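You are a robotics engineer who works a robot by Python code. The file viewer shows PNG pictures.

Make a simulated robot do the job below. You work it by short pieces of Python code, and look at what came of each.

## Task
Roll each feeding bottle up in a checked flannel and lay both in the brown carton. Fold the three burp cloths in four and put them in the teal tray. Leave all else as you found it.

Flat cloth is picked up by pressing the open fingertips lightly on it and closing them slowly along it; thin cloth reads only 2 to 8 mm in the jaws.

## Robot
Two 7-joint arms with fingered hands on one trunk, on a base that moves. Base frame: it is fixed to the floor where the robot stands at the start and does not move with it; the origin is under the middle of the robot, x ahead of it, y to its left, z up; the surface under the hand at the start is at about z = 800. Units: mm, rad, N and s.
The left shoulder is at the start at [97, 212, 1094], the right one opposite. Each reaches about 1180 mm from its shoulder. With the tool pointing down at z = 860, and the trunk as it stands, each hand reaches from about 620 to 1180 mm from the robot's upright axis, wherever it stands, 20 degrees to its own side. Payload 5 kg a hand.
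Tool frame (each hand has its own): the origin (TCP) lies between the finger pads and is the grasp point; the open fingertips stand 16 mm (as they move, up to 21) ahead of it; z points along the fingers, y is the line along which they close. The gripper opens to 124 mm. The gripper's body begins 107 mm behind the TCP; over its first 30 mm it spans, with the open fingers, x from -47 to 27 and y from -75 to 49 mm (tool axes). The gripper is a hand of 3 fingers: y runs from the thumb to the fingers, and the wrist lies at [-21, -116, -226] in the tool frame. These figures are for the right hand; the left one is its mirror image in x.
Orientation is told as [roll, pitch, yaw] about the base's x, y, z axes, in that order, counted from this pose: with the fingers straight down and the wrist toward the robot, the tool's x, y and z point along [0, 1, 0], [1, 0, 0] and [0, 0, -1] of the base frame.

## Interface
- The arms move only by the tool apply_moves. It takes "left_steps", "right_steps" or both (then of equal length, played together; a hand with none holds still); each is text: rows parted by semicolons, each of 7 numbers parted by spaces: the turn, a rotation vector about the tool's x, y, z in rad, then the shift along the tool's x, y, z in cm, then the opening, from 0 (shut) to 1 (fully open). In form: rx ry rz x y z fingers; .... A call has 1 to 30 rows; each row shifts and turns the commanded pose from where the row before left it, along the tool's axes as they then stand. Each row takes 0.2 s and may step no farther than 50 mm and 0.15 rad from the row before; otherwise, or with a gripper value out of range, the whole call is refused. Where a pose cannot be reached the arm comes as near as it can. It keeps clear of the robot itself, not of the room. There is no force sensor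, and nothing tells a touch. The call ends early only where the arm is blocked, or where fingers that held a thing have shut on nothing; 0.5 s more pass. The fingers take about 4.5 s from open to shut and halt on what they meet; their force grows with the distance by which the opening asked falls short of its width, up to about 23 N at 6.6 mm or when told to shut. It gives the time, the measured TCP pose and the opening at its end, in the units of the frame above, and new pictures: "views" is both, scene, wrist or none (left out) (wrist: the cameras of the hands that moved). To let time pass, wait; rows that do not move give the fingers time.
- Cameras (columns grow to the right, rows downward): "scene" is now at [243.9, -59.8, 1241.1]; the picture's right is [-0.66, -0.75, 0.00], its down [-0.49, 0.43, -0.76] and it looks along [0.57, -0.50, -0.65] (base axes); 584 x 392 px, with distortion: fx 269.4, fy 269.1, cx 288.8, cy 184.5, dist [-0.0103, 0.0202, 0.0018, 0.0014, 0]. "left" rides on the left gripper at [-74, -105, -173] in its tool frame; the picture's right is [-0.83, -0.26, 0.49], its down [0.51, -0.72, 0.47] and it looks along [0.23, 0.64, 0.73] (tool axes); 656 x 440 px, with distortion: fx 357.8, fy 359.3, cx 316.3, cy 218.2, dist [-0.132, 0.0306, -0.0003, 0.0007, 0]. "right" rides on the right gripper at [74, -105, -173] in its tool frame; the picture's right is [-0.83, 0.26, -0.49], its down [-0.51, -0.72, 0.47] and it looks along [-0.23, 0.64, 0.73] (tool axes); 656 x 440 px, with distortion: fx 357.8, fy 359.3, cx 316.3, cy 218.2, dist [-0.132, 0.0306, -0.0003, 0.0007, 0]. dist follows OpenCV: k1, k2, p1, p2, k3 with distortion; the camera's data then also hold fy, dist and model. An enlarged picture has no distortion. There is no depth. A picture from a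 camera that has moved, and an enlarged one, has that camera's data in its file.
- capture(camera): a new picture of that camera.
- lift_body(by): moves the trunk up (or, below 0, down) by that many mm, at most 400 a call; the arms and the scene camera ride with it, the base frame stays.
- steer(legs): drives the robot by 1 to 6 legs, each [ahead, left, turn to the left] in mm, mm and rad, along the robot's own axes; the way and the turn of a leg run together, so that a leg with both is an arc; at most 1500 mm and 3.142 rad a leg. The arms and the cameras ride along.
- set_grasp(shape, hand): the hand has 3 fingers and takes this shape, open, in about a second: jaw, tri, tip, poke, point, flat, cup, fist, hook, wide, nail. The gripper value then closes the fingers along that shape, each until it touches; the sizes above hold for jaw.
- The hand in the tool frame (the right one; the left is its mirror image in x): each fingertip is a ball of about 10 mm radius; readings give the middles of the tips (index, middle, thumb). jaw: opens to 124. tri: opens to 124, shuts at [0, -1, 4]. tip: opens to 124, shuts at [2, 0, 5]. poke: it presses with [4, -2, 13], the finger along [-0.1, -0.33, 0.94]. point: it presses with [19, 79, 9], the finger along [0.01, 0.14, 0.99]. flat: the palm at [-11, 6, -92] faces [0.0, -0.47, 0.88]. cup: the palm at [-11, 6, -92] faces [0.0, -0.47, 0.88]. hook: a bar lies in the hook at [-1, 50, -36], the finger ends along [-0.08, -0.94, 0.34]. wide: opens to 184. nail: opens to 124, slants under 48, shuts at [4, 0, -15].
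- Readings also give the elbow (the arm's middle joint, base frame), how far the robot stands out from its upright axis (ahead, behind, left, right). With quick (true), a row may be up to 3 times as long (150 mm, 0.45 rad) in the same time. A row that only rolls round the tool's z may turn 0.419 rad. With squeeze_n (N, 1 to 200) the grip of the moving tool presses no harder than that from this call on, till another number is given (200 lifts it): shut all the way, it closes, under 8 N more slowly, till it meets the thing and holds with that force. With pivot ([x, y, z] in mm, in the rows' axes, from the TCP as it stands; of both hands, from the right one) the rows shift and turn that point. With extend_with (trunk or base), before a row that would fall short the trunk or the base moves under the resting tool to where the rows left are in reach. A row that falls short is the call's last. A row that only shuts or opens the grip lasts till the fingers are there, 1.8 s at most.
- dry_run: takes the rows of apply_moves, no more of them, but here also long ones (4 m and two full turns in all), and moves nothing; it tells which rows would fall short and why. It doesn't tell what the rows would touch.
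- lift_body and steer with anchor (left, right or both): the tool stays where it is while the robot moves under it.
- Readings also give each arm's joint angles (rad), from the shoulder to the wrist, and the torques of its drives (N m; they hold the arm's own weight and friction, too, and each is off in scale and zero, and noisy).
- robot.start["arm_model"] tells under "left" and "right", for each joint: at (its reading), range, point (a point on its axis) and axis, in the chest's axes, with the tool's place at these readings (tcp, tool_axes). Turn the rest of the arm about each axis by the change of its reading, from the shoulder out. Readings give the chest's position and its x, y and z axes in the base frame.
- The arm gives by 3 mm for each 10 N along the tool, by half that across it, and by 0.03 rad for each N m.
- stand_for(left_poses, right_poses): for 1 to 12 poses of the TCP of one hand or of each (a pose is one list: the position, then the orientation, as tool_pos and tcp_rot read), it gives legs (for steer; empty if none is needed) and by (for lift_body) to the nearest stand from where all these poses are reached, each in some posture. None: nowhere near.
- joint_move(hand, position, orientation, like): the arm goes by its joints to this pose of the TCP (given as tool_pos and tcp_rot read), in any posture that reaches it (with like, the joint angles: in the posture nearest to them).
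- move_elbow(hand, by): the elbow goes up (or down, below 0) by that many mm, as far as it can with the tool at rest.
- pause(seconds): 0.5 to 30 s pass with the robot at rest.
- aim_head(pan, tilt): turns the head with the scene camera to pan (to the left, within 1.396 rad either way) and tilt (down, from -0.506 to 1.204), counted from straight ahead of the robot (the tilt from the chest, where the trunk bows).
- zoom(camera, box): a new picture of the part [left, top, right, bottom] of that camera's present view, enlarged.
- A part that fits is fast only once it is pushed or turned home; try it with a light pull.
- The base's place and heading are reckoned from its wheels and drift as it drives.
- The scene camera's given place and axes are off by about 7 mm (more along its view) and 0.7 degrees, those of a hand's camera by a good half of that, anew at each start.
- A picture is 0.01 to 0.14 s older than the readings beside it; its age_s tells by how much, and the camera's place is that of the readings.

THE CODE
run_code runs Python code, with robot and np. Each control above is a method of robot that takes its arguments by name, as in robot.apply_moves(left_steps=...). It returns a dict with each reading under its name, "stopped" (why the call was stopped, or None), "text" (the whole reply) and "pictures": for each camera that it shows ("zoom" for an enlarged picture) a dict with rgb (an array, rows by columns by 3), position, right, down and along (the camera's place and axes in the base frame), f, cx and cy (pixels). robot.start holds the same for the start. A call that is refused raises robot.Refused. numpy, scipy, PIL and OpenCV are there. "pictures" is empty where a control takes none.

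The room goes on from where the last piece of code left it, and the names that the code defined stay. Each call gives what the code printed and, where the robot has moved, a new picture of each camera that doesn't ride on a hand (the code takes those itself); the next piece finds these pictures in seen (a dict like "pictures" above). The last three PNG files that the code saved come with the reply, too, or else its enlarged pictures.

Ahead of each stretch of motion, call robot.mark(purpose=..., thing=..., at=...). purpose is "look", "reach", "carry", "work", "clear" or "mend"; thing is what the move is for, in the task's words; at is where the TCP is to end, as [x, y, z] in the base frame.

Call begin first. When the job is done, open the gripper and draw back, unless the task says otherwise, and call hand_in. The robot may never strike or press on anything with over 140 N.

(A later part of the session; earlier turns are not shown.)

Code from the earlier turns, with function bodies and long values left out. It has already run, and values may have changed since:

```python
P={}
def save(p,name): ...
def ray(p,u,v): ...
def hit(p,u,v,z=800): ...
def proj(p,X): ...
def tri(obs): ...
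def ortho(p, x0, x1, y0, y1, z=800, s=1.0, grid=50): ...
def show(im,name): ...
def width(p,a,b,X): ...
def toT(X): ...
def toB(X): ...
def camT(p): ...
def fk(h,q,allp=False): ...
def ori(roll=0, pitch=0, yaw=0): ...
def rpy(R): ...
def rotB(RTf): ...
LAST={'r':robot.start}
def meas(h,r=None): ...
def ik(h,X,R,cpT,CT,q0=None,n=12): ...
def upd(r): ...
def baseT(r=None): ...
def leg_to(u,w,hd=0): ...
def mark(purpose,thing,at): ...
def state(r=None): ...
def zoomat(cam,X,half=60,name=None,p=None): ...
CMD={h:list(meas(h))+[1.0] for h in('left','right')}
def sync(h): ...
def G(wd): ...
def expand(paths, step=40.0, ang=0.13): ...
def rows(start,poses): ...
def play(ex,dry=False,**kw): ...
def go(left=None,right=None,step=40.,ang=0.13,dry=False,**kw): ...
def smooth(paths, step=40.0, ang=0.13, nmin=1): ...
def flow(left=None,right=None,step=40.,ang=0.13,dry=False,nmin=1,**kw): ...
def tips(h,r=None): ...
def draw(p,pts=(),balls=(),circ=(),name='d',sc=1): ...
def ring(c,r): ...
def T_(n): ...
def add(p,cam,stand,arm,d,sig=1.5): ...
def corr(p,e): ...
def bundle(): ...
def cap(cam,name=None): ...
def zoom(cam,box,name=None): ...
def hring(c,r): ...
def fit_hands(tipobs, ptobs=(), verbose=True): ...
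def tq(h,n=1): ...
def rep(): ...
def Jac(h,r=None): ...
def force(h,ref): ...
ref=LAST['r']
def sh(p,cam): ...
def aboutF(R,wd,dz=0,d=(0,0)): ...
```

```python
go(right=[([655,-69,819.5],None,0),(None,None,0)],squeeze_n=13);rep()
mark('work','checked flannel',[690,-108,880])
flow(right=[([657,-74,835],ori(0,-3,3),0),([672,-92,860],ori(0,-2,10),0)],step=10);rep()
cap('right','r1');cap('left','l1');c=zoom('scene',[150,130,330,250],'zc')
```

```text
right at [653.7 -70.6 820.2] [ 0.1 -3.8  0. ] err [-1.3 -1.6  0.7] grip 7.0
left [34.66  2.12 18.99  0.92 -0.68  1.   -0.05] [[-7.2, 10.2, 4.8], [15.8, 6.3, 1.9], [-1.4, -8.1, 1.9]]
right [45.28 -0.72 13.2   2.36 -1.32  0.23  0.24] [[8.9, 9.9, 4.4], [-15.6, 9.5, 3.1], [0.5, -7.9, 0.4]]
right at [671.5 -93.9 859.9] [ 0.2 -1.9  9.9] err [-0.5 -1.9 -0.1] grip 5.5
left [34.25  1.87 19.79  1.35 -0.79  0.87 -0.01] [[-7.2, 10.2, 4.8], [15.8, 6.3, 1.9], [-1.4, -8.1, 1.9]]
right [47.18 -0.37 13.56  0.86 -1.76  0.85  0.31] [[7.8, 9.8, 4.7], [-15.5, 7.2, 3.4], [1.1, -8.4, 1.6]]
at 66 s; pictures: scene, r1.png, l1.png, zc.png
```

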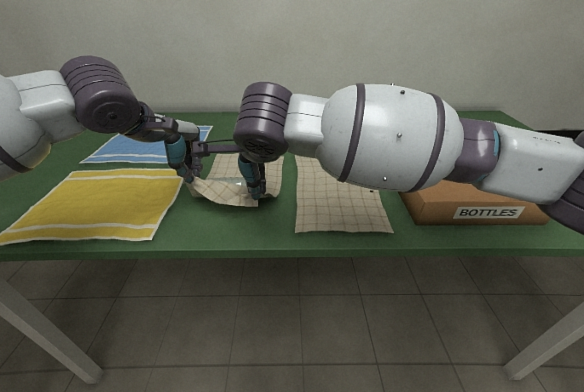

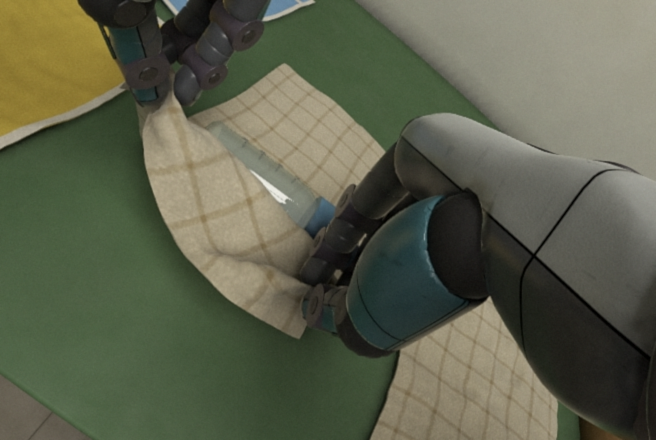

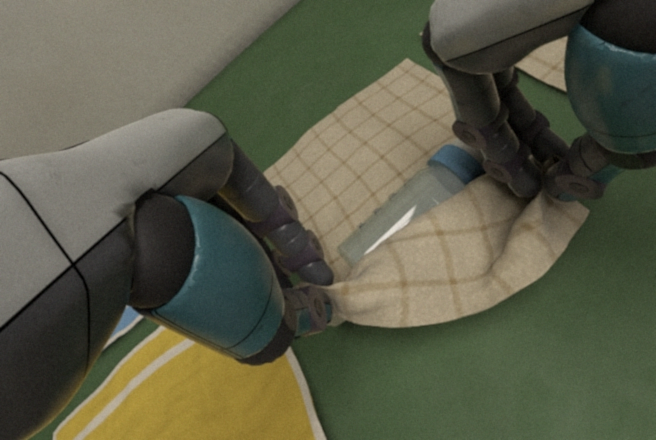

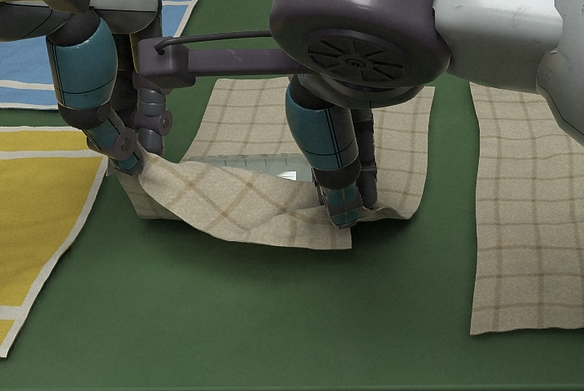

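```python
mark('work','checked flannel',[760,46,872])
flow(left=[([700,54,879],None,0),([730,50,880],None,0),([762,46,872],None,0)],right=[([705,-118,886],ori(0,-2,13),0),([742,-127,887],None,0),([775,-131,878],None,0)],step=12);rep()
cap('right','r1');cap('left','l1');c=zoom('scene',[150,120,330,240],'zc')
```

```text
left at [761.6  44.1 872.7] [ -0.   -1.3 -13. ] err [-0.4 -1.9  0.7] grip 1.4
right at [ 773.9 -132.   878.2] [ 0.2 -1.9 12.7] err [-1.1 -1.   0.2] grip 5.2
left [39.03  5.09 19.32  0.73 -1.24  0.31 -0.28] [[-7.2, 10.2, 4.8], [15.8, 6.3, 1.9], [-1.4, -8.1, 1.9]]
right [50.83  4.71 13.43 -0.86 -1.89  0.11  0.04] [[7.8, 9.8, 4.7], [-16.4, 7.3, 3.0], [1.1, -8.4, 1.6]]
at 69 s; pictures: scene, r1.png, l1.png, zc.png
```

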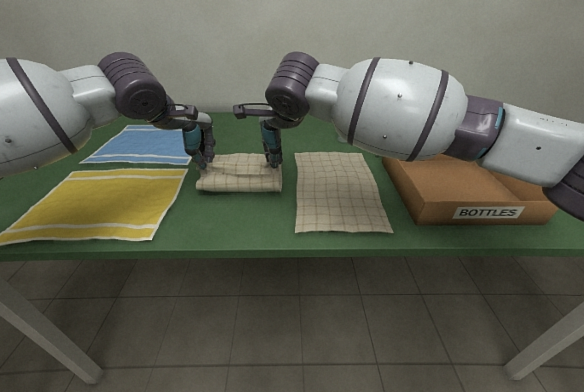

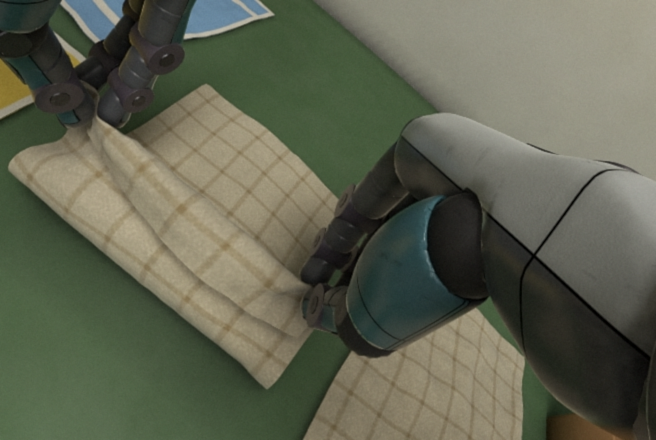

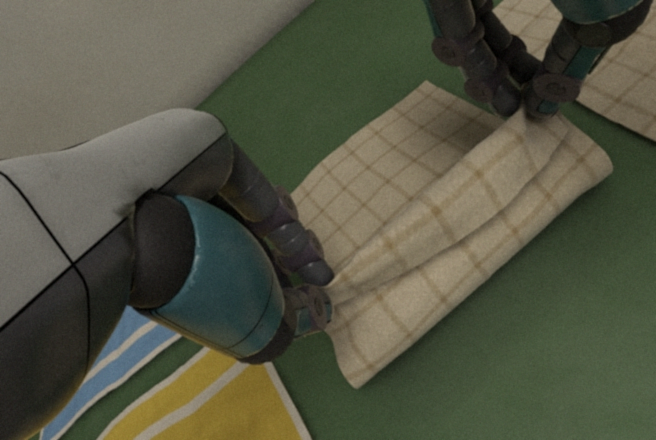

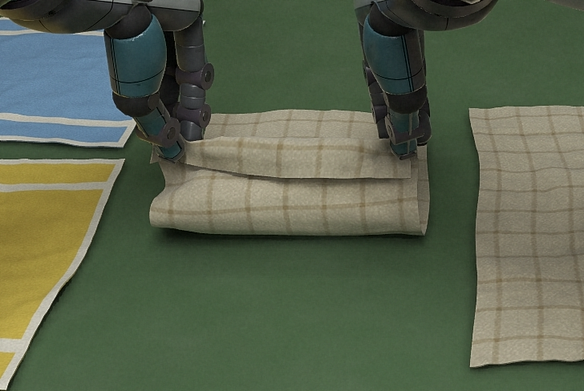

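```python
def axis_from_edge(p,uv,side,r=25,zc=827.5):
    # u of a roll's axis (along w) from a silhouette point; side=-1 near outline, +1 far outline
    o,d=ray(p,*uv);d2=np.array([d[0],d[2]]);d2/=np.linalg.norm(d2);t=(zc-o[2])/d[2];X=o+d*t
    return X[0]-side*r/abs(d2[1]),X[1]
zc=P['zc']
for uv in[(200,235),(290,237),(380,236)]: print(axis_from_edge(zc,uv,-1))
print(hit(sh(P['l1'],'left'),426,81,804),hit(sh(P['r1'],'right'),209,84,804))
mark('work','checked flannel',[800,44,826])
flow(left=[([795,44,866],None,0),([812,44,848],None,0)],right=[([808,-133,872],None,0),([826,-134,854],None,0)],step=10);rep()
cap('right','r1');cap('left','l1');c=zoom('scene',[150,120,330,240],'zc')
```

```text
(np.float64(744.3144108153766), np.float64(19.465473131067313))
(np.float64(741.4409528528), np.float64(-49.072084079060716))
(np.float64(742.3695393539753), np.float64(-117.00462018965294))
[ 916.07 -149.26  804.  ] [922.4   59.34 804.  ]
left at [812.   42.3 848.9] [  0.   -1.4 -12.9] err [ 0.  -1.7  0.9] grip 1.4
right at [ 824.2 -134.6  853.8] [ 0.3 -1.9 12.7] err [-1.8 -0.6 -0.2] grip 5.2
left [42.26  6.53 19.2   0.34 -1.3   0.2  -0.28] [[-7.2, 10.2, 4.8], [15.8, 6.3, 1.9], [-1.4, -8.1, 1.9]]
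right [53.41  6.04 13.01 -0.44 -2.   -0.04 -0.07] [[7.8, 9.8, 4.7], [-16.4, 7.3, 3.0], [1.1, -8.4, 1.6]]
at 71 s; pictures: scene, r1.png, l1.png, zc.png
```

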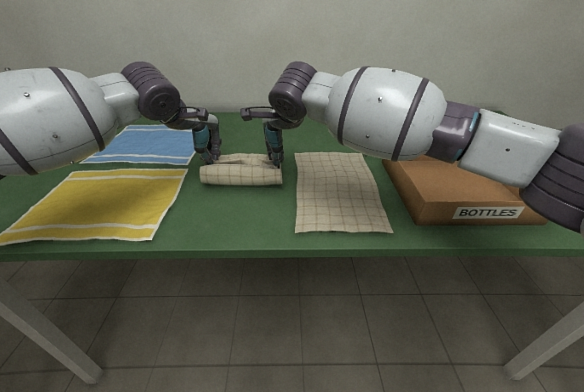

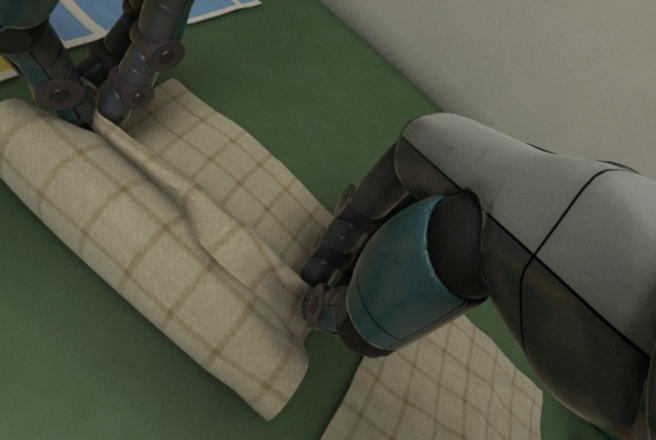

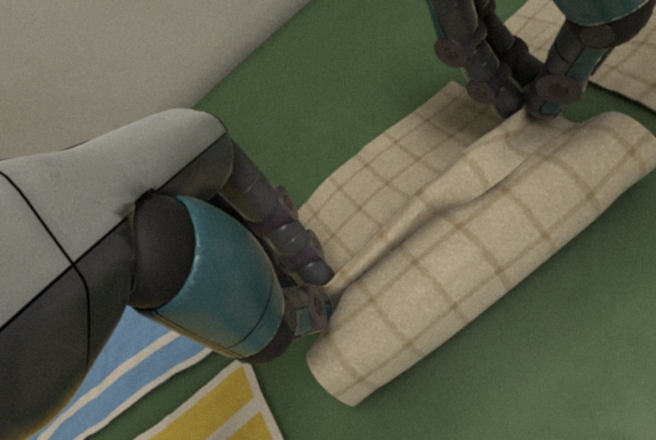

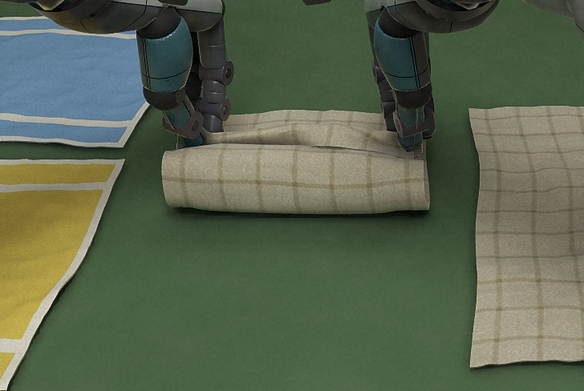

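```python
zc=P['zc']
for uv in[(200,210),(290,214),(380,213)]: print(axis_from_edge(zc,uv,-1))
flow(left=[([819,44,834],None,0),([820,44,821],None,0)],right=[([830,-134,840],None,0),([830,-134,827],None,0)],step=10)
mark('clear','checked flannel',[835,60,880])
go(left=[([829,45,822],None,G(20),4),(None,None,G(20))],right=[([839,-135,828],None,G(20),4),(None,None,G(20))],squeeze_n=13)
flow(left=[([838,52,845],None,None),([836,66,880],None,None)],right=[([848,-142,851],None,None),([846,-156,886],None,None)],step=18);rep()
cap('right','r1');cap('left','l1');c=zoom('scene',[170,120,320,220],'zc')
```

```text
(np.float64(777.7364774262657), np.float64(26.635873613353596))
(np.float64(771.9261145196504), np.float64(-44.93769884426115))
(np.float64(772.9288630724901), np.float64(-115.2783562757154))
left at [820.5  42.3 822.4] [  0.   -1.4 -13. ] err [ 0.5 -1.7  1.4] grip 1.4
right at [ 829.1 -134.1  827. ] [ 0.3 -2.  12.7] err [-0.9 -0.1 -0. ] grip 5.2
left at [828.4  43.8 822.6] [  0.2  -1.4 -12.9] err [-0.6 -1.2  0.6] grip 17.4
right at [ 837.8 -136.5  827.4] [ 0.1 -2.  13.1] err [-1.2 -1.5 -0.6] grip 19.1
left at [835.5  64.5 880.7] [  0.2  -1.4 -12.9] err [-0.5 -1.5  0.7] grip 17.4
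right at [ 845.  -157.6  885.1] [ 0.1 -1.9 13.1] err [-1.  -1.6 -0.9] grip 19.4
left [43.36  1.86 20.31  2.3  -0.44  1.08 -0.09] [[-7.6, 19.3, 5.1], [14.3, 19.8, 4.4], [0.0, -20.8, 4.0]]
right [55.27 -0.44 13.02  1.38 -0.91  1.19  0.21] [[7.4, 20.6, 4.8], [-15.5, 19.3, 4.9], [-0.7, -20.7, 2.9]]
at 76 s; pictures: scene, r1.png, l1.png, zc.png
```

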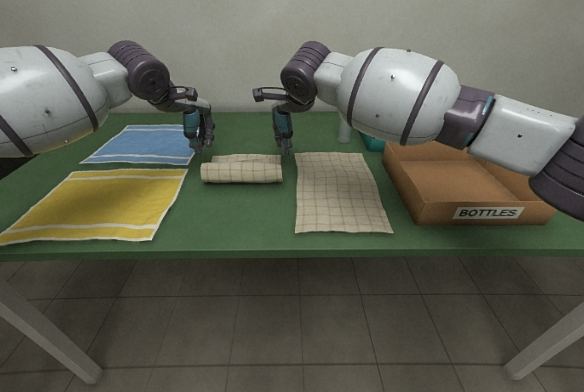

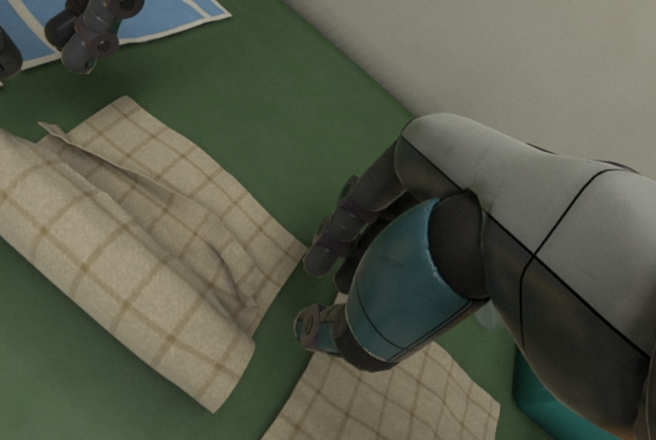

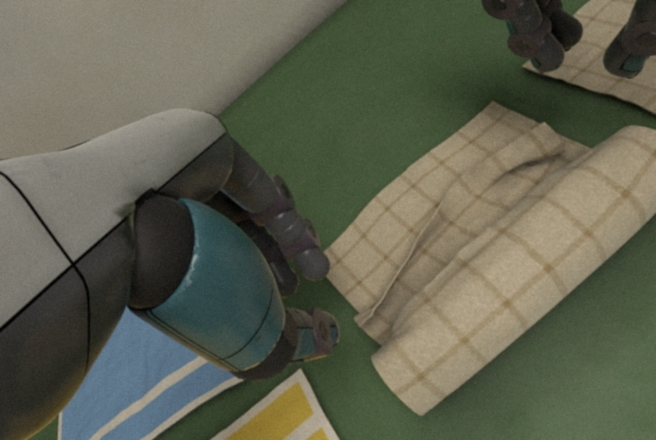

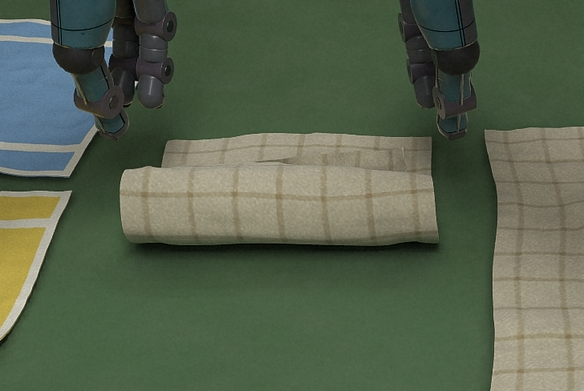

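```python
mark('reach','feeding bottle in flannel',[700,-25,900])
flow(left=[([840,120,900],None,None),([840,200,905],ori(0,0,-20),G(40))],right=[([800,-150,905],ori(0,-10,8),G(35)),([720,-90,915],ori(0,-24,0),G(50))],step=30)
r=upd(robot.set_grasp(shape='flat',hand='right'));CMD['right'][2]=1.0;state();rep()
cap('right','r1');cap('left','l1');c=zoom('scene',[170,80,380,220],'zc')
```

```text
left at [838.9 198.1 906. ] [  0.1   0.  -19.9] err [-1.1 -1.9  1. ] grip 37.4
right at [718.2 -91.7 915.6] [  0.2 -24.1  -0.1] err [-1.8 -1.7  0.6] grip 48.4
left [838.6 198.9 905.6] [  0.1   0.  -19.8] grip 37.7 jaw q [ 2.11  0.95 -1.36  1.38  1.44 -1.06  0.09] elbow [ 323.  407. 1077.]
right [718.1 -91.1 915.6] [  0.2 -24.   -0. ] grip 118.9 flat q [ 2.07  0.42 -1.48  1.95  0.42 -1.56  1.48] elbow [ 460. -551. 1044.]
t 78.2 base (array([ -87.19, -173.91]), np.float64(-0.007402838989451654)) chest [  -2. -172. 1106.]
left [42.27  2.06 19.19  2.99  0.05  1.23 -0.06] [[-7.9, 30.1, 4.7], [15.3, 30.3, 4.6], [-0.4, -31.6, 4.3]]
right [45.98  0.34 13.31  1.37 -2.44  0.52  0.45] [[15.9, 115.6, -28.3], [-15.4, 122.7, -16.1], [57.4, 67.1, -58.0]]
at 78 s; pictures: scene, r1.png, l1.png, zc.png
```

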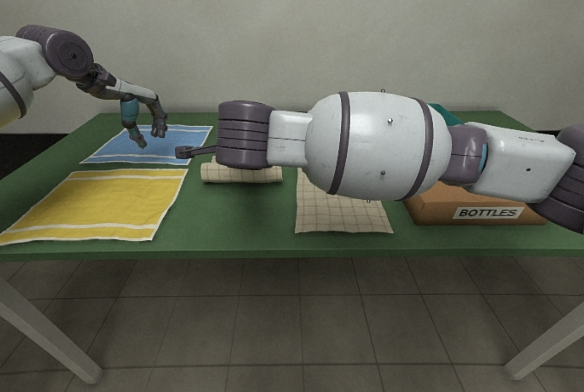

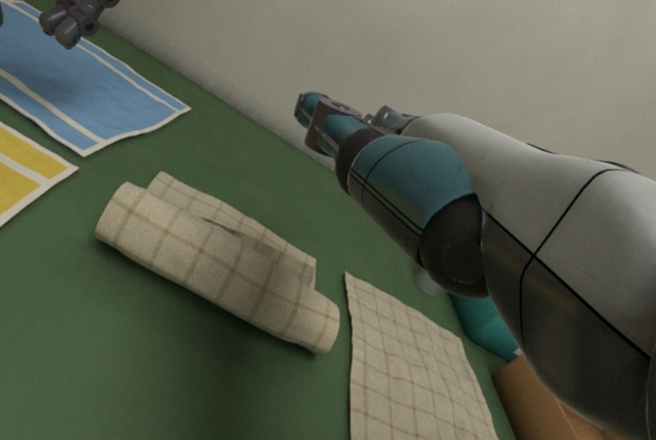

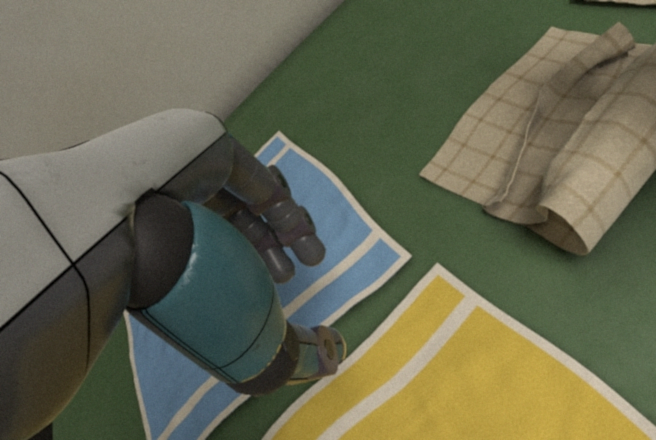

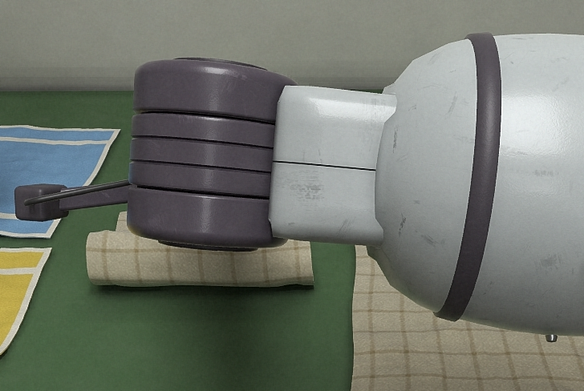

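```python
zc=P['zc']
for uv in[(130,287),(200,287),(280,286)]: print(axis_from_edge(zc,uv,-1))
l1=sh(P['l1'],'left');r1=sh(P['r1'],'right')
print(tri([(l1,419,176),(r1,162,171)]),hit(l1,551,27,804))
Rf=ori(0,-34,0)
tipm=np.array([0,120,-22.])  # between the two fingertips
def flatpose(u,w,z,R=None): 
    R=Rf if R is None else R
    return np.array([u,w,z])-R@tipm
path=[(flatpose(805,-30,930),Rf,1),(flatpose(802,-25,890),Rf,1)]
flow(right=path,dry=True,step=25)
flow(right=path,step=25);state();rep();print(tips('right'))
a=cap('left','l1');b=cap('right','r1');c=zoom('scene',[150,80,380,260],'zc')
```

```text
(np.float64(784.7694536024786), np.float64(15.2661419693994))
(np.float64(784.4600542853731), np.float64(-49.499216857406836))
(np.float64(785.7339345198917), np.float64(-123.45358346288575))
(array([918.07,  66.34, 800.35]), [1.0, 1.0]) [ 920.04 -144.7   804.  ]
6 rows: every row is in reach
right fingertips at the last pose, as now bent (base frame): [[757.0, -238.0, 892.0], [760.0, -272.0, 886.0], [714.0, -183.0, 890.0]]
right at [713.9 -26.6 803.8] [  0.1 -34.1  -0.2] err [-0.9 -1.6 -0.9] grip 0.0
left [838.7 198.9 905.5] [  0.1   0.  -19.8] grip 37.7 jaw q [ 2.11  0.95 -1.36  1.38  1.44 -1.06  0.09] elbow [ 323.  407. 1076.]
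right [713.9 -26.6 803.8] [  0.1 -34.1  -0.2] grip 0.0 flat q [ 1.94  0.28 -1.67  1.86  0.05 -1.56  1.67] elbow [ 467. -486.  975.]
t 79.8 base (array([ -87.16, -174.  ]), np.float64(-0.007402838989451654)) chest [  -2. -172. 1106.]
left [41.7   2.01 18.95  2.4   0.12  1.19 -0.11] [[-7.9, 30.1, 4.7], [15.3, 30.3, 4.6], [-0.4, -31.6, 4.3]]
right [47.1  -2.53 12.83  5.05 -2.61 -0.09  0.28] [[15.8, 119.6, -29.9], [-14.5, 130.8, -23.5], [50.7, 68.9, -58.1]]
[[796.2  -11.13 895.62]
 [809.   -41.47 896.55]
 [738.49  23.91 890.62]]
at 80 s; pictures: scene, l1.png, r1.png, zc.png
```

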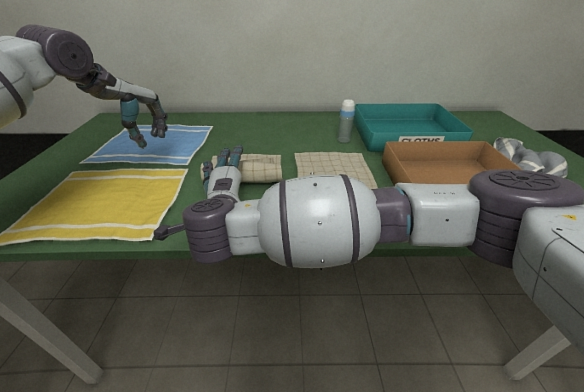

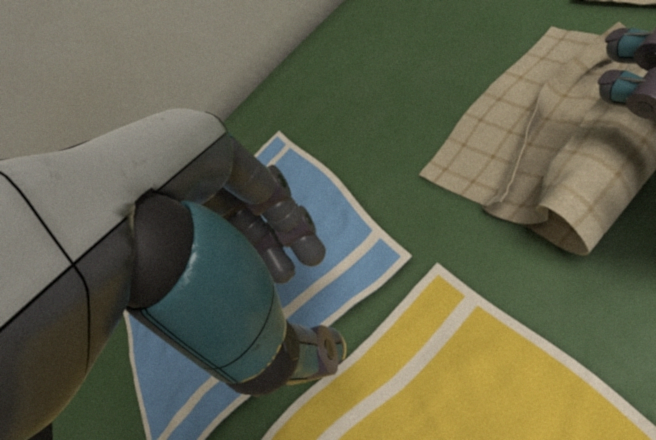

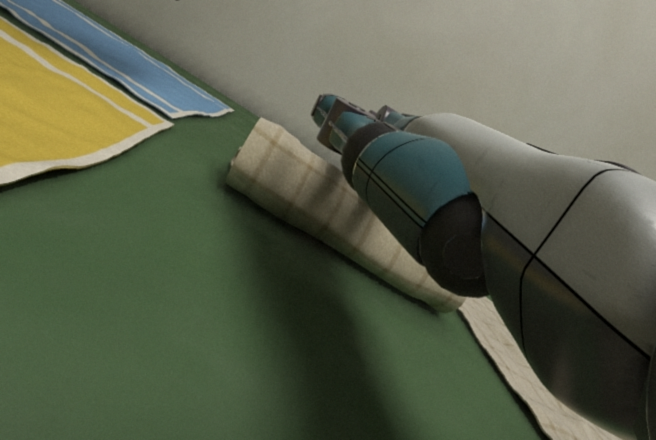

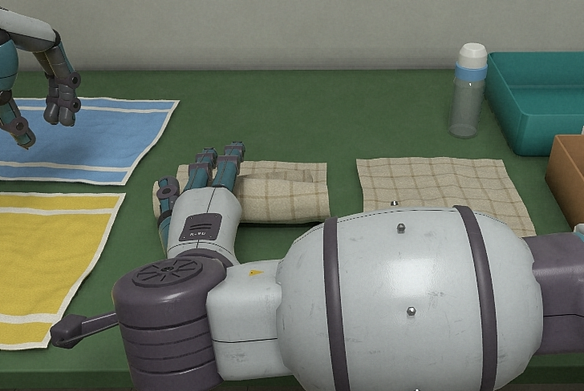

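```python
tipm=np.array([0,125,-26.7]);Rf=ori(0,-33,0)
go(right=[(flatpose(807,-12,878),Rf,1),(flatpose(807,-12,871),Rf,1)],step=15);ref=LAST['r'];print(tips('right'))
go(right=[(flatpose(807,-12,865),Rf,1,2)]);print(tips('right'),force('right',ref));rep()
a=zoom('left',[420,0,656,260],'za');b=zoom('right',[180,60,500,330],'zb');c=zoom('scene',[170,120,320,220],'zc')
```

```text
right at [715.6 -13.9 780.3] [  0.1 -33.   -0.2] err [-1.1 -1.9 -0.2] grip 0.0
[[799.65   1.59 870.55]
 [812.46 -28.74 871.23]
 [741.85  36.63 866.64]]
right at [715.3 -13.7 774.9] [  0.1 -33.2  -0.2] err [-1.4 -1.7  0.4] grip 0.0
[[799.93   1.75 867.1 ]
 [811.92 -28.58 866.13]
 [741.37  36.82 861.27]] (array([0.3, 0.9, 1.3]), np.float64(1.5))
left [41.64  3.06 18.58  2.85  0.    1.21 -0.07] [[-7.9, 30.1, 4.7], [15.3, 30.3, 4.6], [-0.4, -31.6, 4.3]]
right [45.64 -3.07 12.68  4.68 -2.27 -0.16  0.33] [[15.8, 121.2, -30.9], [-14.5, 130.8, -23.5], [50.7, 68.9, -58.1]]
at 82 s; pictures: scene, za.png, zb.png, zc.png
```

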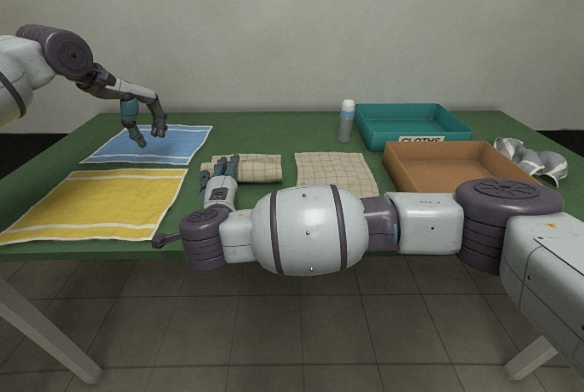

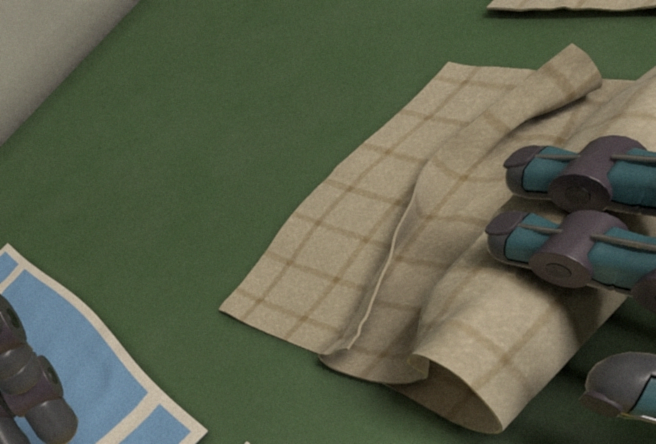

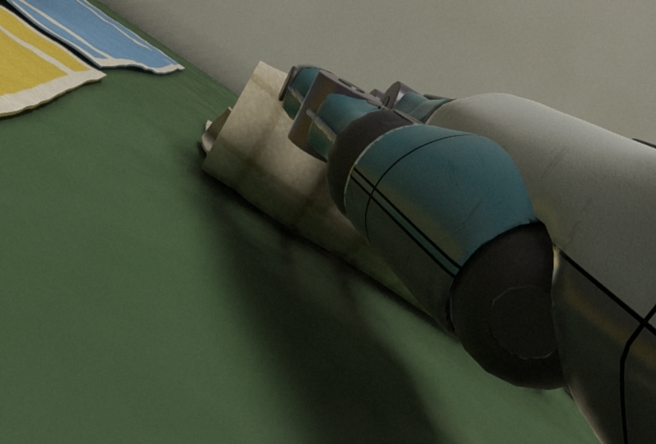

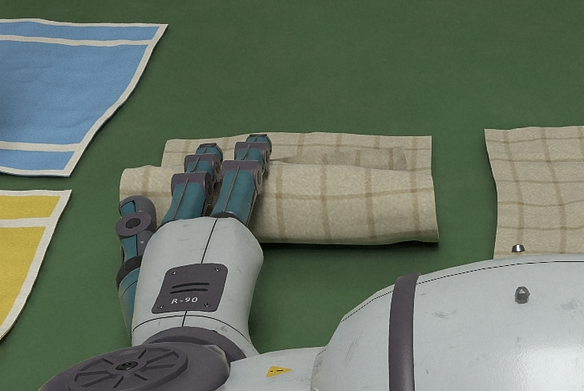

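```python
mark('work','feeding bottle in flannel',flatpose(880,-12,861.5))
go(right=[(flatpose(807,-12,862.5),Rf,1),(flatpose(880,-12,861.5),Rf,1)],step=9);print(tips('right'),force('right',ref));rep()
a=zoom('left',[420,0,656,260],'za');b=zoom('right',[180,60,500,330],'zb');c=zoom('scene',[170,120,320,220],'zc')
```

```text
right at [786.8 -12.5 775.5] [  0.2 -33.7  -0.2] err [-2.9 -0.5  4.5] grip 0.0
[[869.76   3.37 866.41]
 [882.6  -27.45 867.56]
 [811.98  37.85 862.23]] (array([-0.4,  2.2, 10.9]), np.float64(10.9))
left [40.48  1.57 18.98  2.21  0.07  1.25 -0.04] [[-7.9, 30.1, 4.7], [15.3, 30.3, 4.6], [-0.4, -31.6, 4.3]]
right [41.73 -0.74  8.73  2.35  0.2  -0.35  0.09] [[16.3, 119.4, -29.6], [-14.5, 130.8, -23.5], [50.7, 68.9, -58.1]]
at 84 s; pictures: scene, za.png, zb.png, zc.png
```

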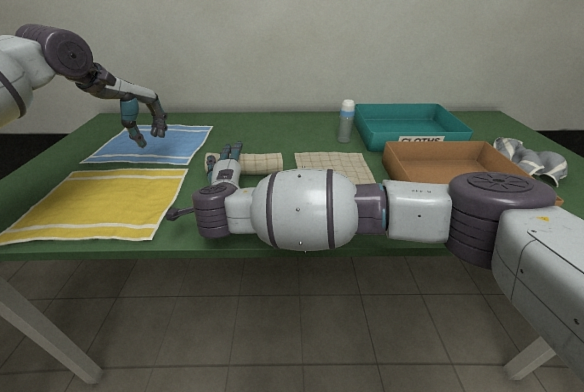

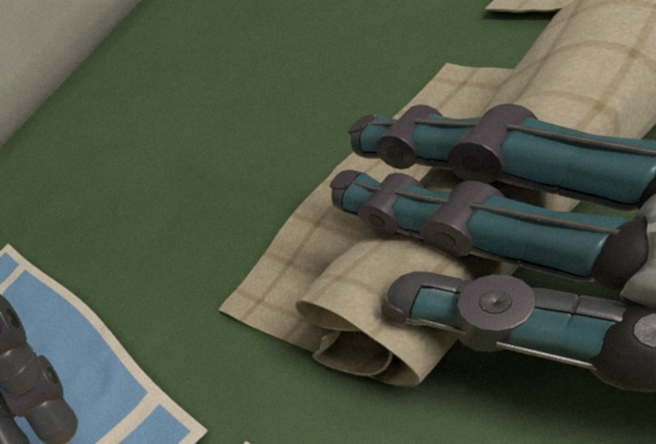

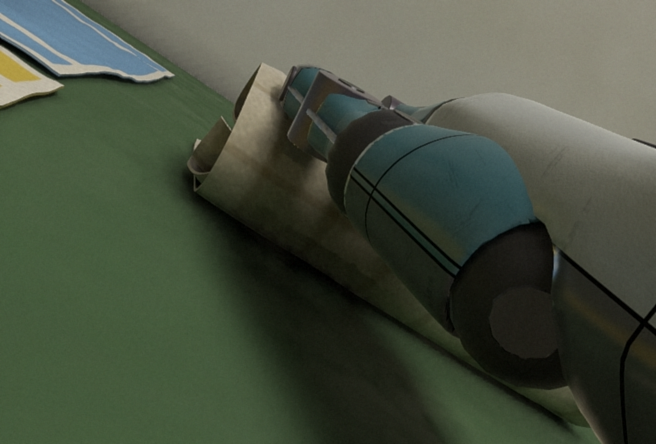

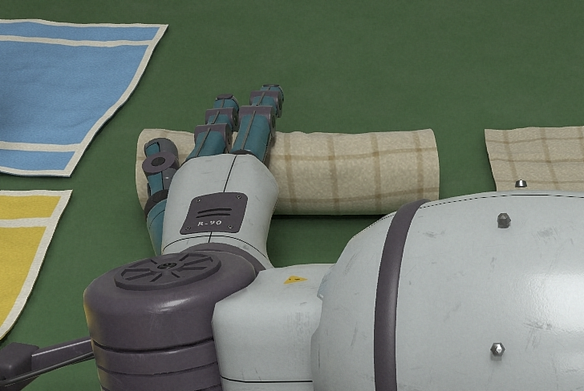

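```python
go(right=[(flatpose(890,-12,864.5),Rf,1),(flatpose(955,-12,865),Rf,1)],step=10);print(tips('right'),force('right',ref));rep()
a=zoom('left',[400,0,656,260],'za');b=zoom('right',[180,60,500,330],'zb');c=zoom('scene',[170,110,320,210],'zc')
```

```text
right at [863.3 -13.1 775.1] [  0.1 -33.1  -0.2] err [-1.4 -1.1  0.6] grip 0.0
[[947.17   2.89 865.15]
 [959.98 -27.94 866.22]
 [889.38  37.43 861.49]] (array([-1. ,  1.1,  2. ]), np.float64(1.7))
left [41.49  2.13 19.18  2.36  0.12  1.24 -0.17] [[-7.9, 30.1, 4.7], [15.3, 30.3, 4.6], [-0.4, -31.6, 4.3]]
right [49.74 -2.34 11.49  3.41 -2.   -0.24  0.36] [[16.3, 119.4, -29.6], [-14.5, 130.8, -23.5], [50.7, 68.9, -58.1]]
at 86 s; pictures: scene, za.png, zb.png, zc.png
```

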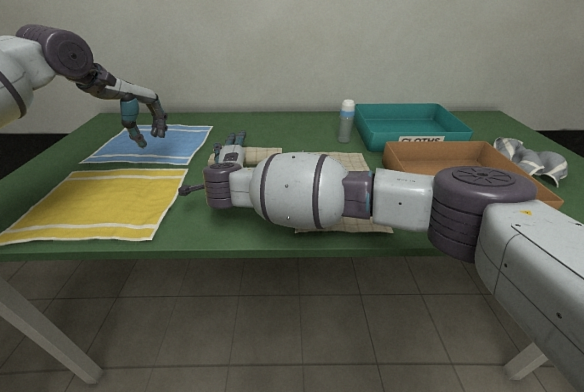

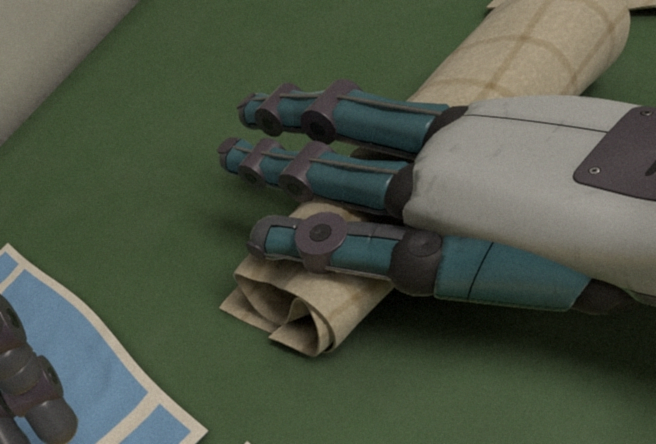

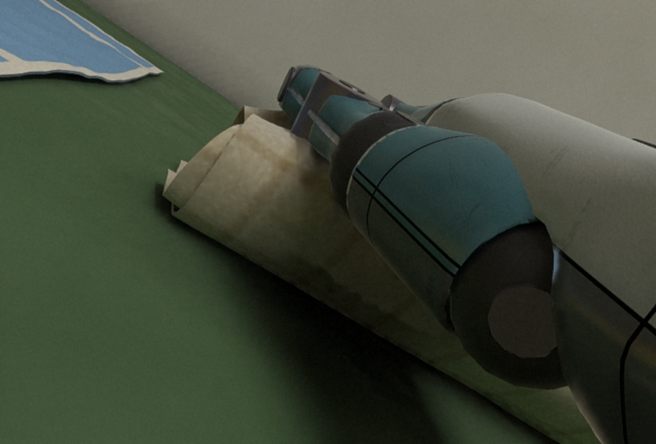

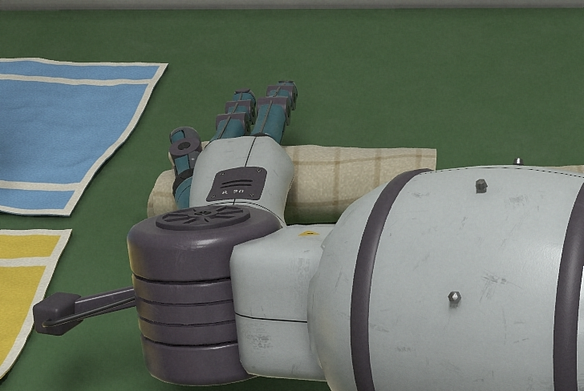

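```python
flow(right=[(flatpose(953,-12,882),Rf,1),(flatpose(915,-16,888),Rf,1),(flatpose(888,-20,878),Rf,1)],step=16);ref=LAST['r']
a=zoom('left',[400,0,656,260],'za');b=zoom('right',[180,60,560,330],'zb');c=zoom('scene',[170,110,320,210],'zc')
```

```text
right at [796.3 -22.1 786.7] [  0.1 -33.1  -0.2] err [-1.4 -2.1 -0.8] grip 0.0
at 88 s; pictures: scene, za.png, zb.png, zc.png
```

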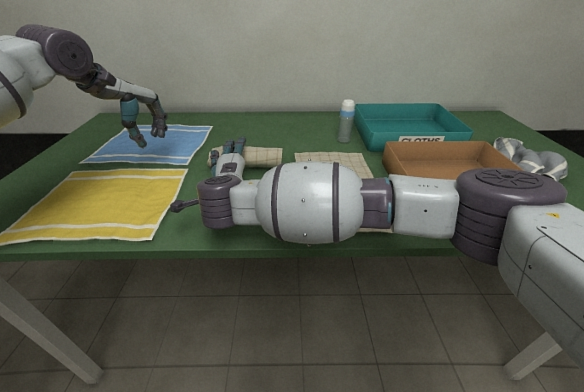

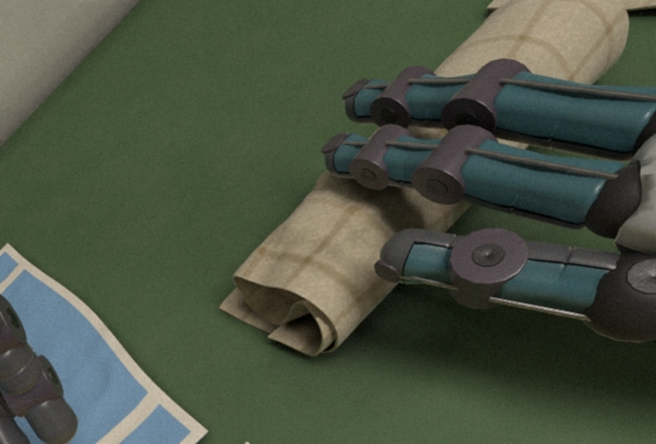

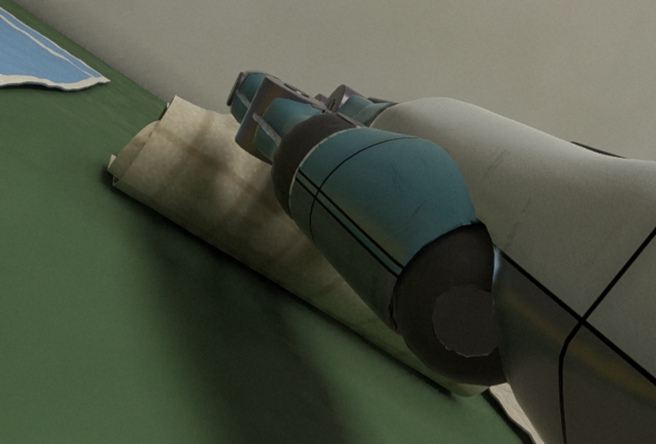

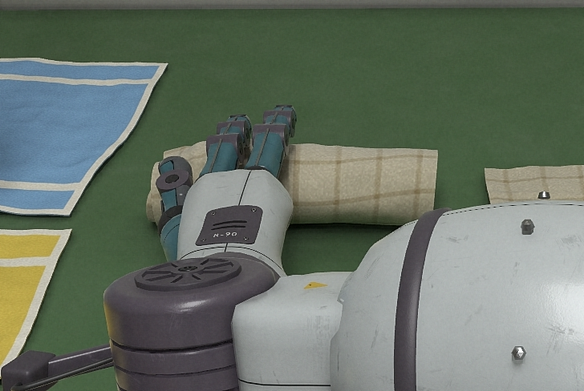

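```python
zc=P['zc'];za=sh(P['za'],'left')
print([axis_from_edge(zc,uv,-1) for uv in[(300,221),(370,225)]],[axis_from_edge(zc,uv,1) for uv in[(190,147),(300,143),(400,148)]])
print(hit(za,219,307,804),hit(za,268,337,806))
go(right=[(flatpose(886,-20,869),Rf,1),(flatpose(886,-20,865),Rf,1)]);print(force('right',ref))
f=force('right',ref)[1];z=865 if f>3 else 863.5
go(right=[(flatpose(890,-20,z),Rf,1),(flatpose(930,-20,z),Rf,1),(flatpose(970,-20,z+.5),Rf,1)],step=10);print(tips('right'),force('right',ref))
a=zoom('left',[380,0,636,260],'za');b=zoom('right',[180,60,560,330],'zb');c=zoom('scene',[170,100,320,200],'zc')
```

```text
[(np.float64(864.0432260530251), np.float64(-54.17521484210832)), (np.float64(858.3218268437092), np.float64(-104.82048240730262))] [(np.float64(875.5278963422792), np.float64(46.75845130388629)), (np.float64(881.3467391552575), np.float64(-40.56172643713059)), (np.float64(873.2570921961006), np.float64(-121.51216264066876))]
[916.33  66.47 804.  ] [875.67  67.9  806.  ]
right at [794.  -21.9 775.6] [  0.2 -33.3  -0.2] err [-1.7 -1.9  1.1] grip 0.0
(array([-0.5, -0.3,  2.8]), np.float64(2.5))
right at [877.7 -21.7 773.4] [  0.1 -33.   -0.2] err [-2.  -1.7 -0.1] grip 118.9
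[[960.65  -5.84 862.58]
 [974.55 -36.57 864.33]
 [903.94  28.8  859.74]] (array([-5.2, -1.1,  2.4]), np.float64(0.1))
at 92 s; pictures: scene, za.png, zb.png, zc.png
```

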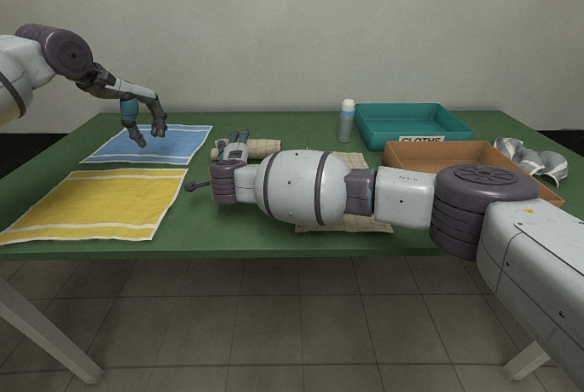

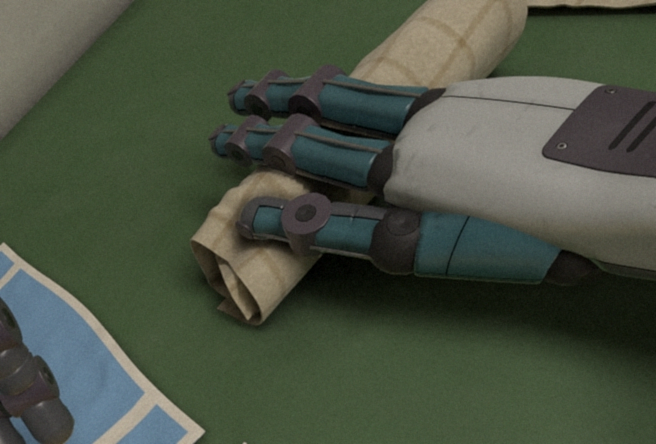

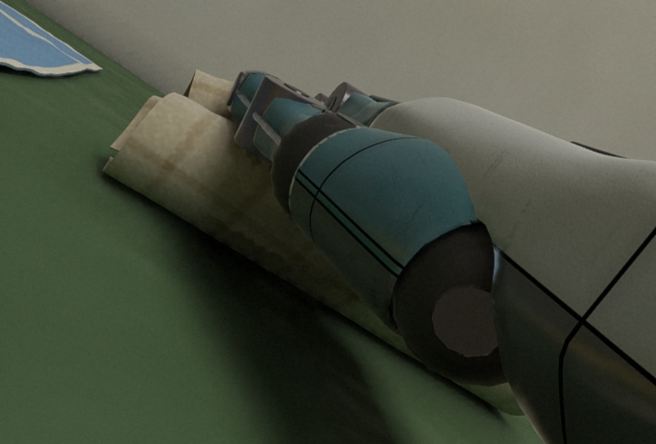

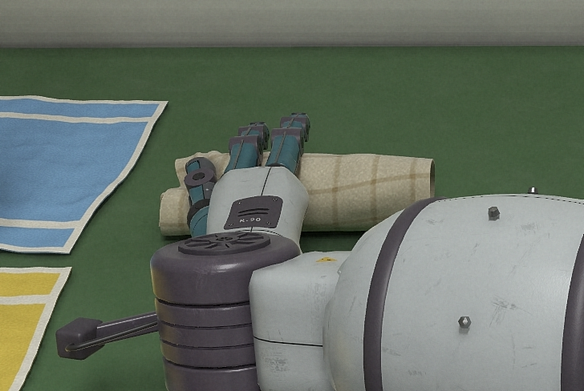

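```python
mark('reach','rolled feeding bottle',[905,-35,905])
flow(right=[(flatpose(970,-20,890),Rf,1),([900,-33,905],ori(0,-18,0),1)],step=28)
r=upd(robot.set_grasp(shape='jaw',hand='right'));CMD['right'][2]=1.0;state();rep()
a=zoom('left',[380,0,656,260],'za');b=cap('right','r1');c=zoom('scene',[170,100,320,200],'zc')
```

```text
right at [898.4 -35.  904.6] [  0.1 -18.   -0. ] err [-1.6 -2.  -0.4] grip 118.9
left [838.8 198.7 905.7] [  0.1   0.  -19.8] grip 37.7 jaw q [ 2.11  0.95 -1.36  1.38  1.44 -1.06  0.09] elbow [ 323.  406. 1077.]
right [898.5 -34.9 904.6] [  0.  -18.2  -0. ] grip 116.3 jaw q [ 2.13  0.18 -1.5   1.29  0.6  -1.22  1.26] elbow [ 489. -436. 1069.]
t 94.3 base (array([ -87.16, -174.  ]), np.float64(-0.007402838989451654)) chest [  -2. -172. 1107.]
left [41.72  2.4  19.09  2.67  0.09  1.12 -0.08] [[-7.9, 30.1, 4.7], [15.3, 30.3, 4.6], [-0.4, -31.6, 4.3]]
right [56.4  -0.67 12.7   1.12 -1.91  0.75  0.24] [[7.8, 71.9, 2.7], [-15.2, 73.4, 5.4], [10.3, -63.1, 4.7]]
at 97 s; pictures: scene, za.png, r1.png, zc.png
```

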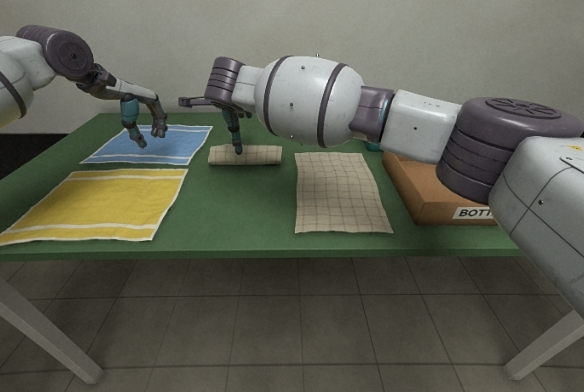

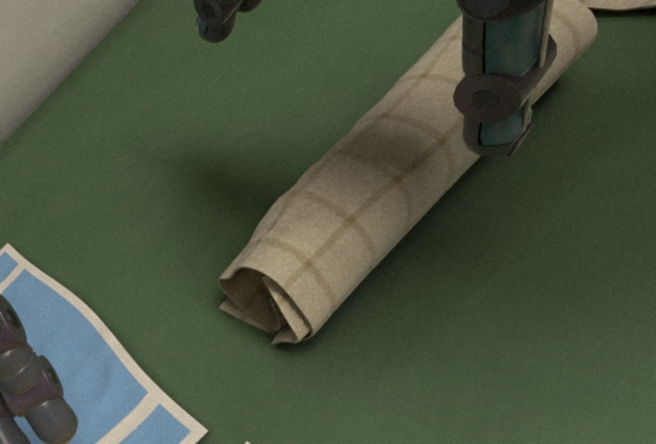

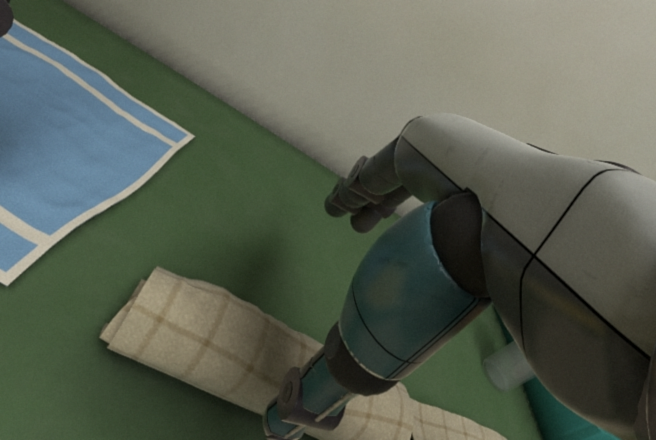

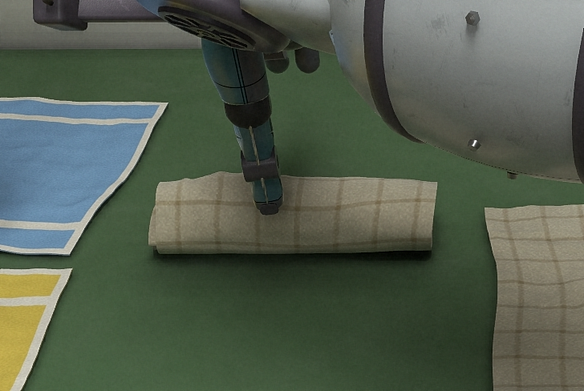

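```python
zc=P['zc'];za=sh(P['za'],'left');r1=sh(P['r1'],'right')
print([axis_from_edge(zc,uv,-1) for uv in[(200,253),(300,252),(400,251)]],[axis_from_edge(zc,uv,1) for uv in[(190,178),(330,178),(400,180)]])
print([axis_from_edge(za,uv,-1) for uv in[(345,297),(430,208),(560,75)]],[axis_from_edge(za,uv,1) for uv in[(325,162),(400,78)]])
print([axis_from_edge(r1,uv,-1) for uv in[(150,368),(240,408)]],[axis_from_edge(r1,uv,1) for uv in[(215,288),(290,330)]])
c=zoom('scene',[370,120,584,250],'zc')
```

```text
[(np.float64(874.8552066556687), np.float64(19.814694387333844)), (np.float64(875.9038095804249), np.float64(-52.69932446176574)), (np.float64(876.955542856495), np.float64(-125.42821135720153))] [(np.float64(888.9112188673811), np.float64(49.80258044841804)), (np.float64(888.4175438046188), np.float64(-63.90695686304517)), (np.float64(885.0172964578734), np.float64(-120.91334069723978))]
[(np.float64(875.4870433663585), np.float64(37.578276939831014)), (np.float64(875.7973816026304), np.float64(-24.433925679428455)), (np.float64(875.0365988274701), np.float64(-117.3899917717907))] [(np.float64(884.7205525322482), np.float64(-33.83327632610224)), (np.float64(887.7361100923961), np.float64(-102.1640307313584))]
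[(np.float64(872.1249747230111), np.float64(30.107096736820104)), (np.float64(872.4982506754542), np.float64(-27.905702724505495))] [(np.float64(886.1835880322707), np.float64(15.159406263374297)), (np.float64(883.6273502781195), np.float64(-50.256470613728006))]
at 99 s; pictures: zc.png
```

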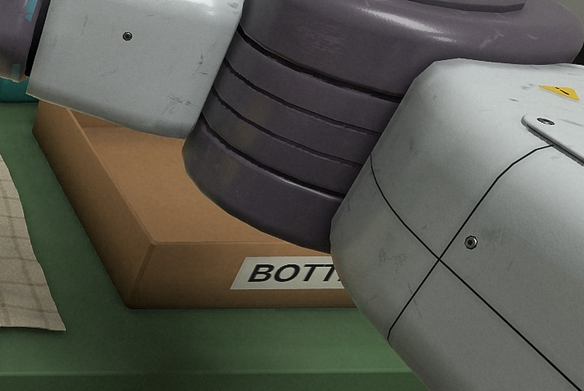

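```python
Rp=ori(0,-10,0);gp=np.array([885,-36,836.])
mark('reach','rolled feeding bottle',gp)
flow(right=[([887,-36,880],ori(0,-13,0),G(100)),(gp,Rp,G(78))],step=10,nmin=8)
go(right=[(None,None,0)],squeeze_n=8);rep()
a=zoom('left',[380,0,656,260],'za')
mark('carry','rolled feeding bottle',[800,-599,840])
flow(right=[(gp+[0,0,30],None,0),(gp+[-8,-30,100],None,0)],step=20);rep()
b=zoom('left',[380,0,656,260],'zb');c=zoom('scene',[170,70,350,190],'zc')
```

```text
right at [883.5 -38.  835. ] [  0.1 -10.   -0. ] err [-1.5 -2.  -1. ] grip 80.6
right at [883.3 -38.1 835.8] [  0.1 -10.   -0. ] err [-1.7 -2.1 -0.2] grip 46.7
left [41.78  1.95 19.63  3.06  0.09  1.13 -0.02] [[-7.9, 30.1, 4.7], [15.3, 30.3, 4.6], [-0.4, -31.6, 4.3]]
right [55.44 -2.03 11.7   1.61 -1.43  0.86  0.25] [[8.1, 30.8, 5.8], [-16.5, 31.1, 4.7], [-0.2, -40.0, 4.4]]
right at [875.5 -67.3 935.8] [  0.1 -10.   -0. ] err [-1.5 -1.3 -0.2] grip 46.1
left [41.85  2.34 18.88  2.09  0.07  1.19 -0.01] [[-7.9, 30.1, 4.7], [15.3, 30.3, 4.6], [-0.4, -31.6, 4.3]]
right [57.26 -1.03 13.    0.05 -1.76  0.87  0.19] [[8.6, 31.6, 5.4], [-15.3, 29.7, 5.2], [0.0, -38.9, 4.1]]
at 107 s; pictures: scene, za.png, zb.png, zc.png
```

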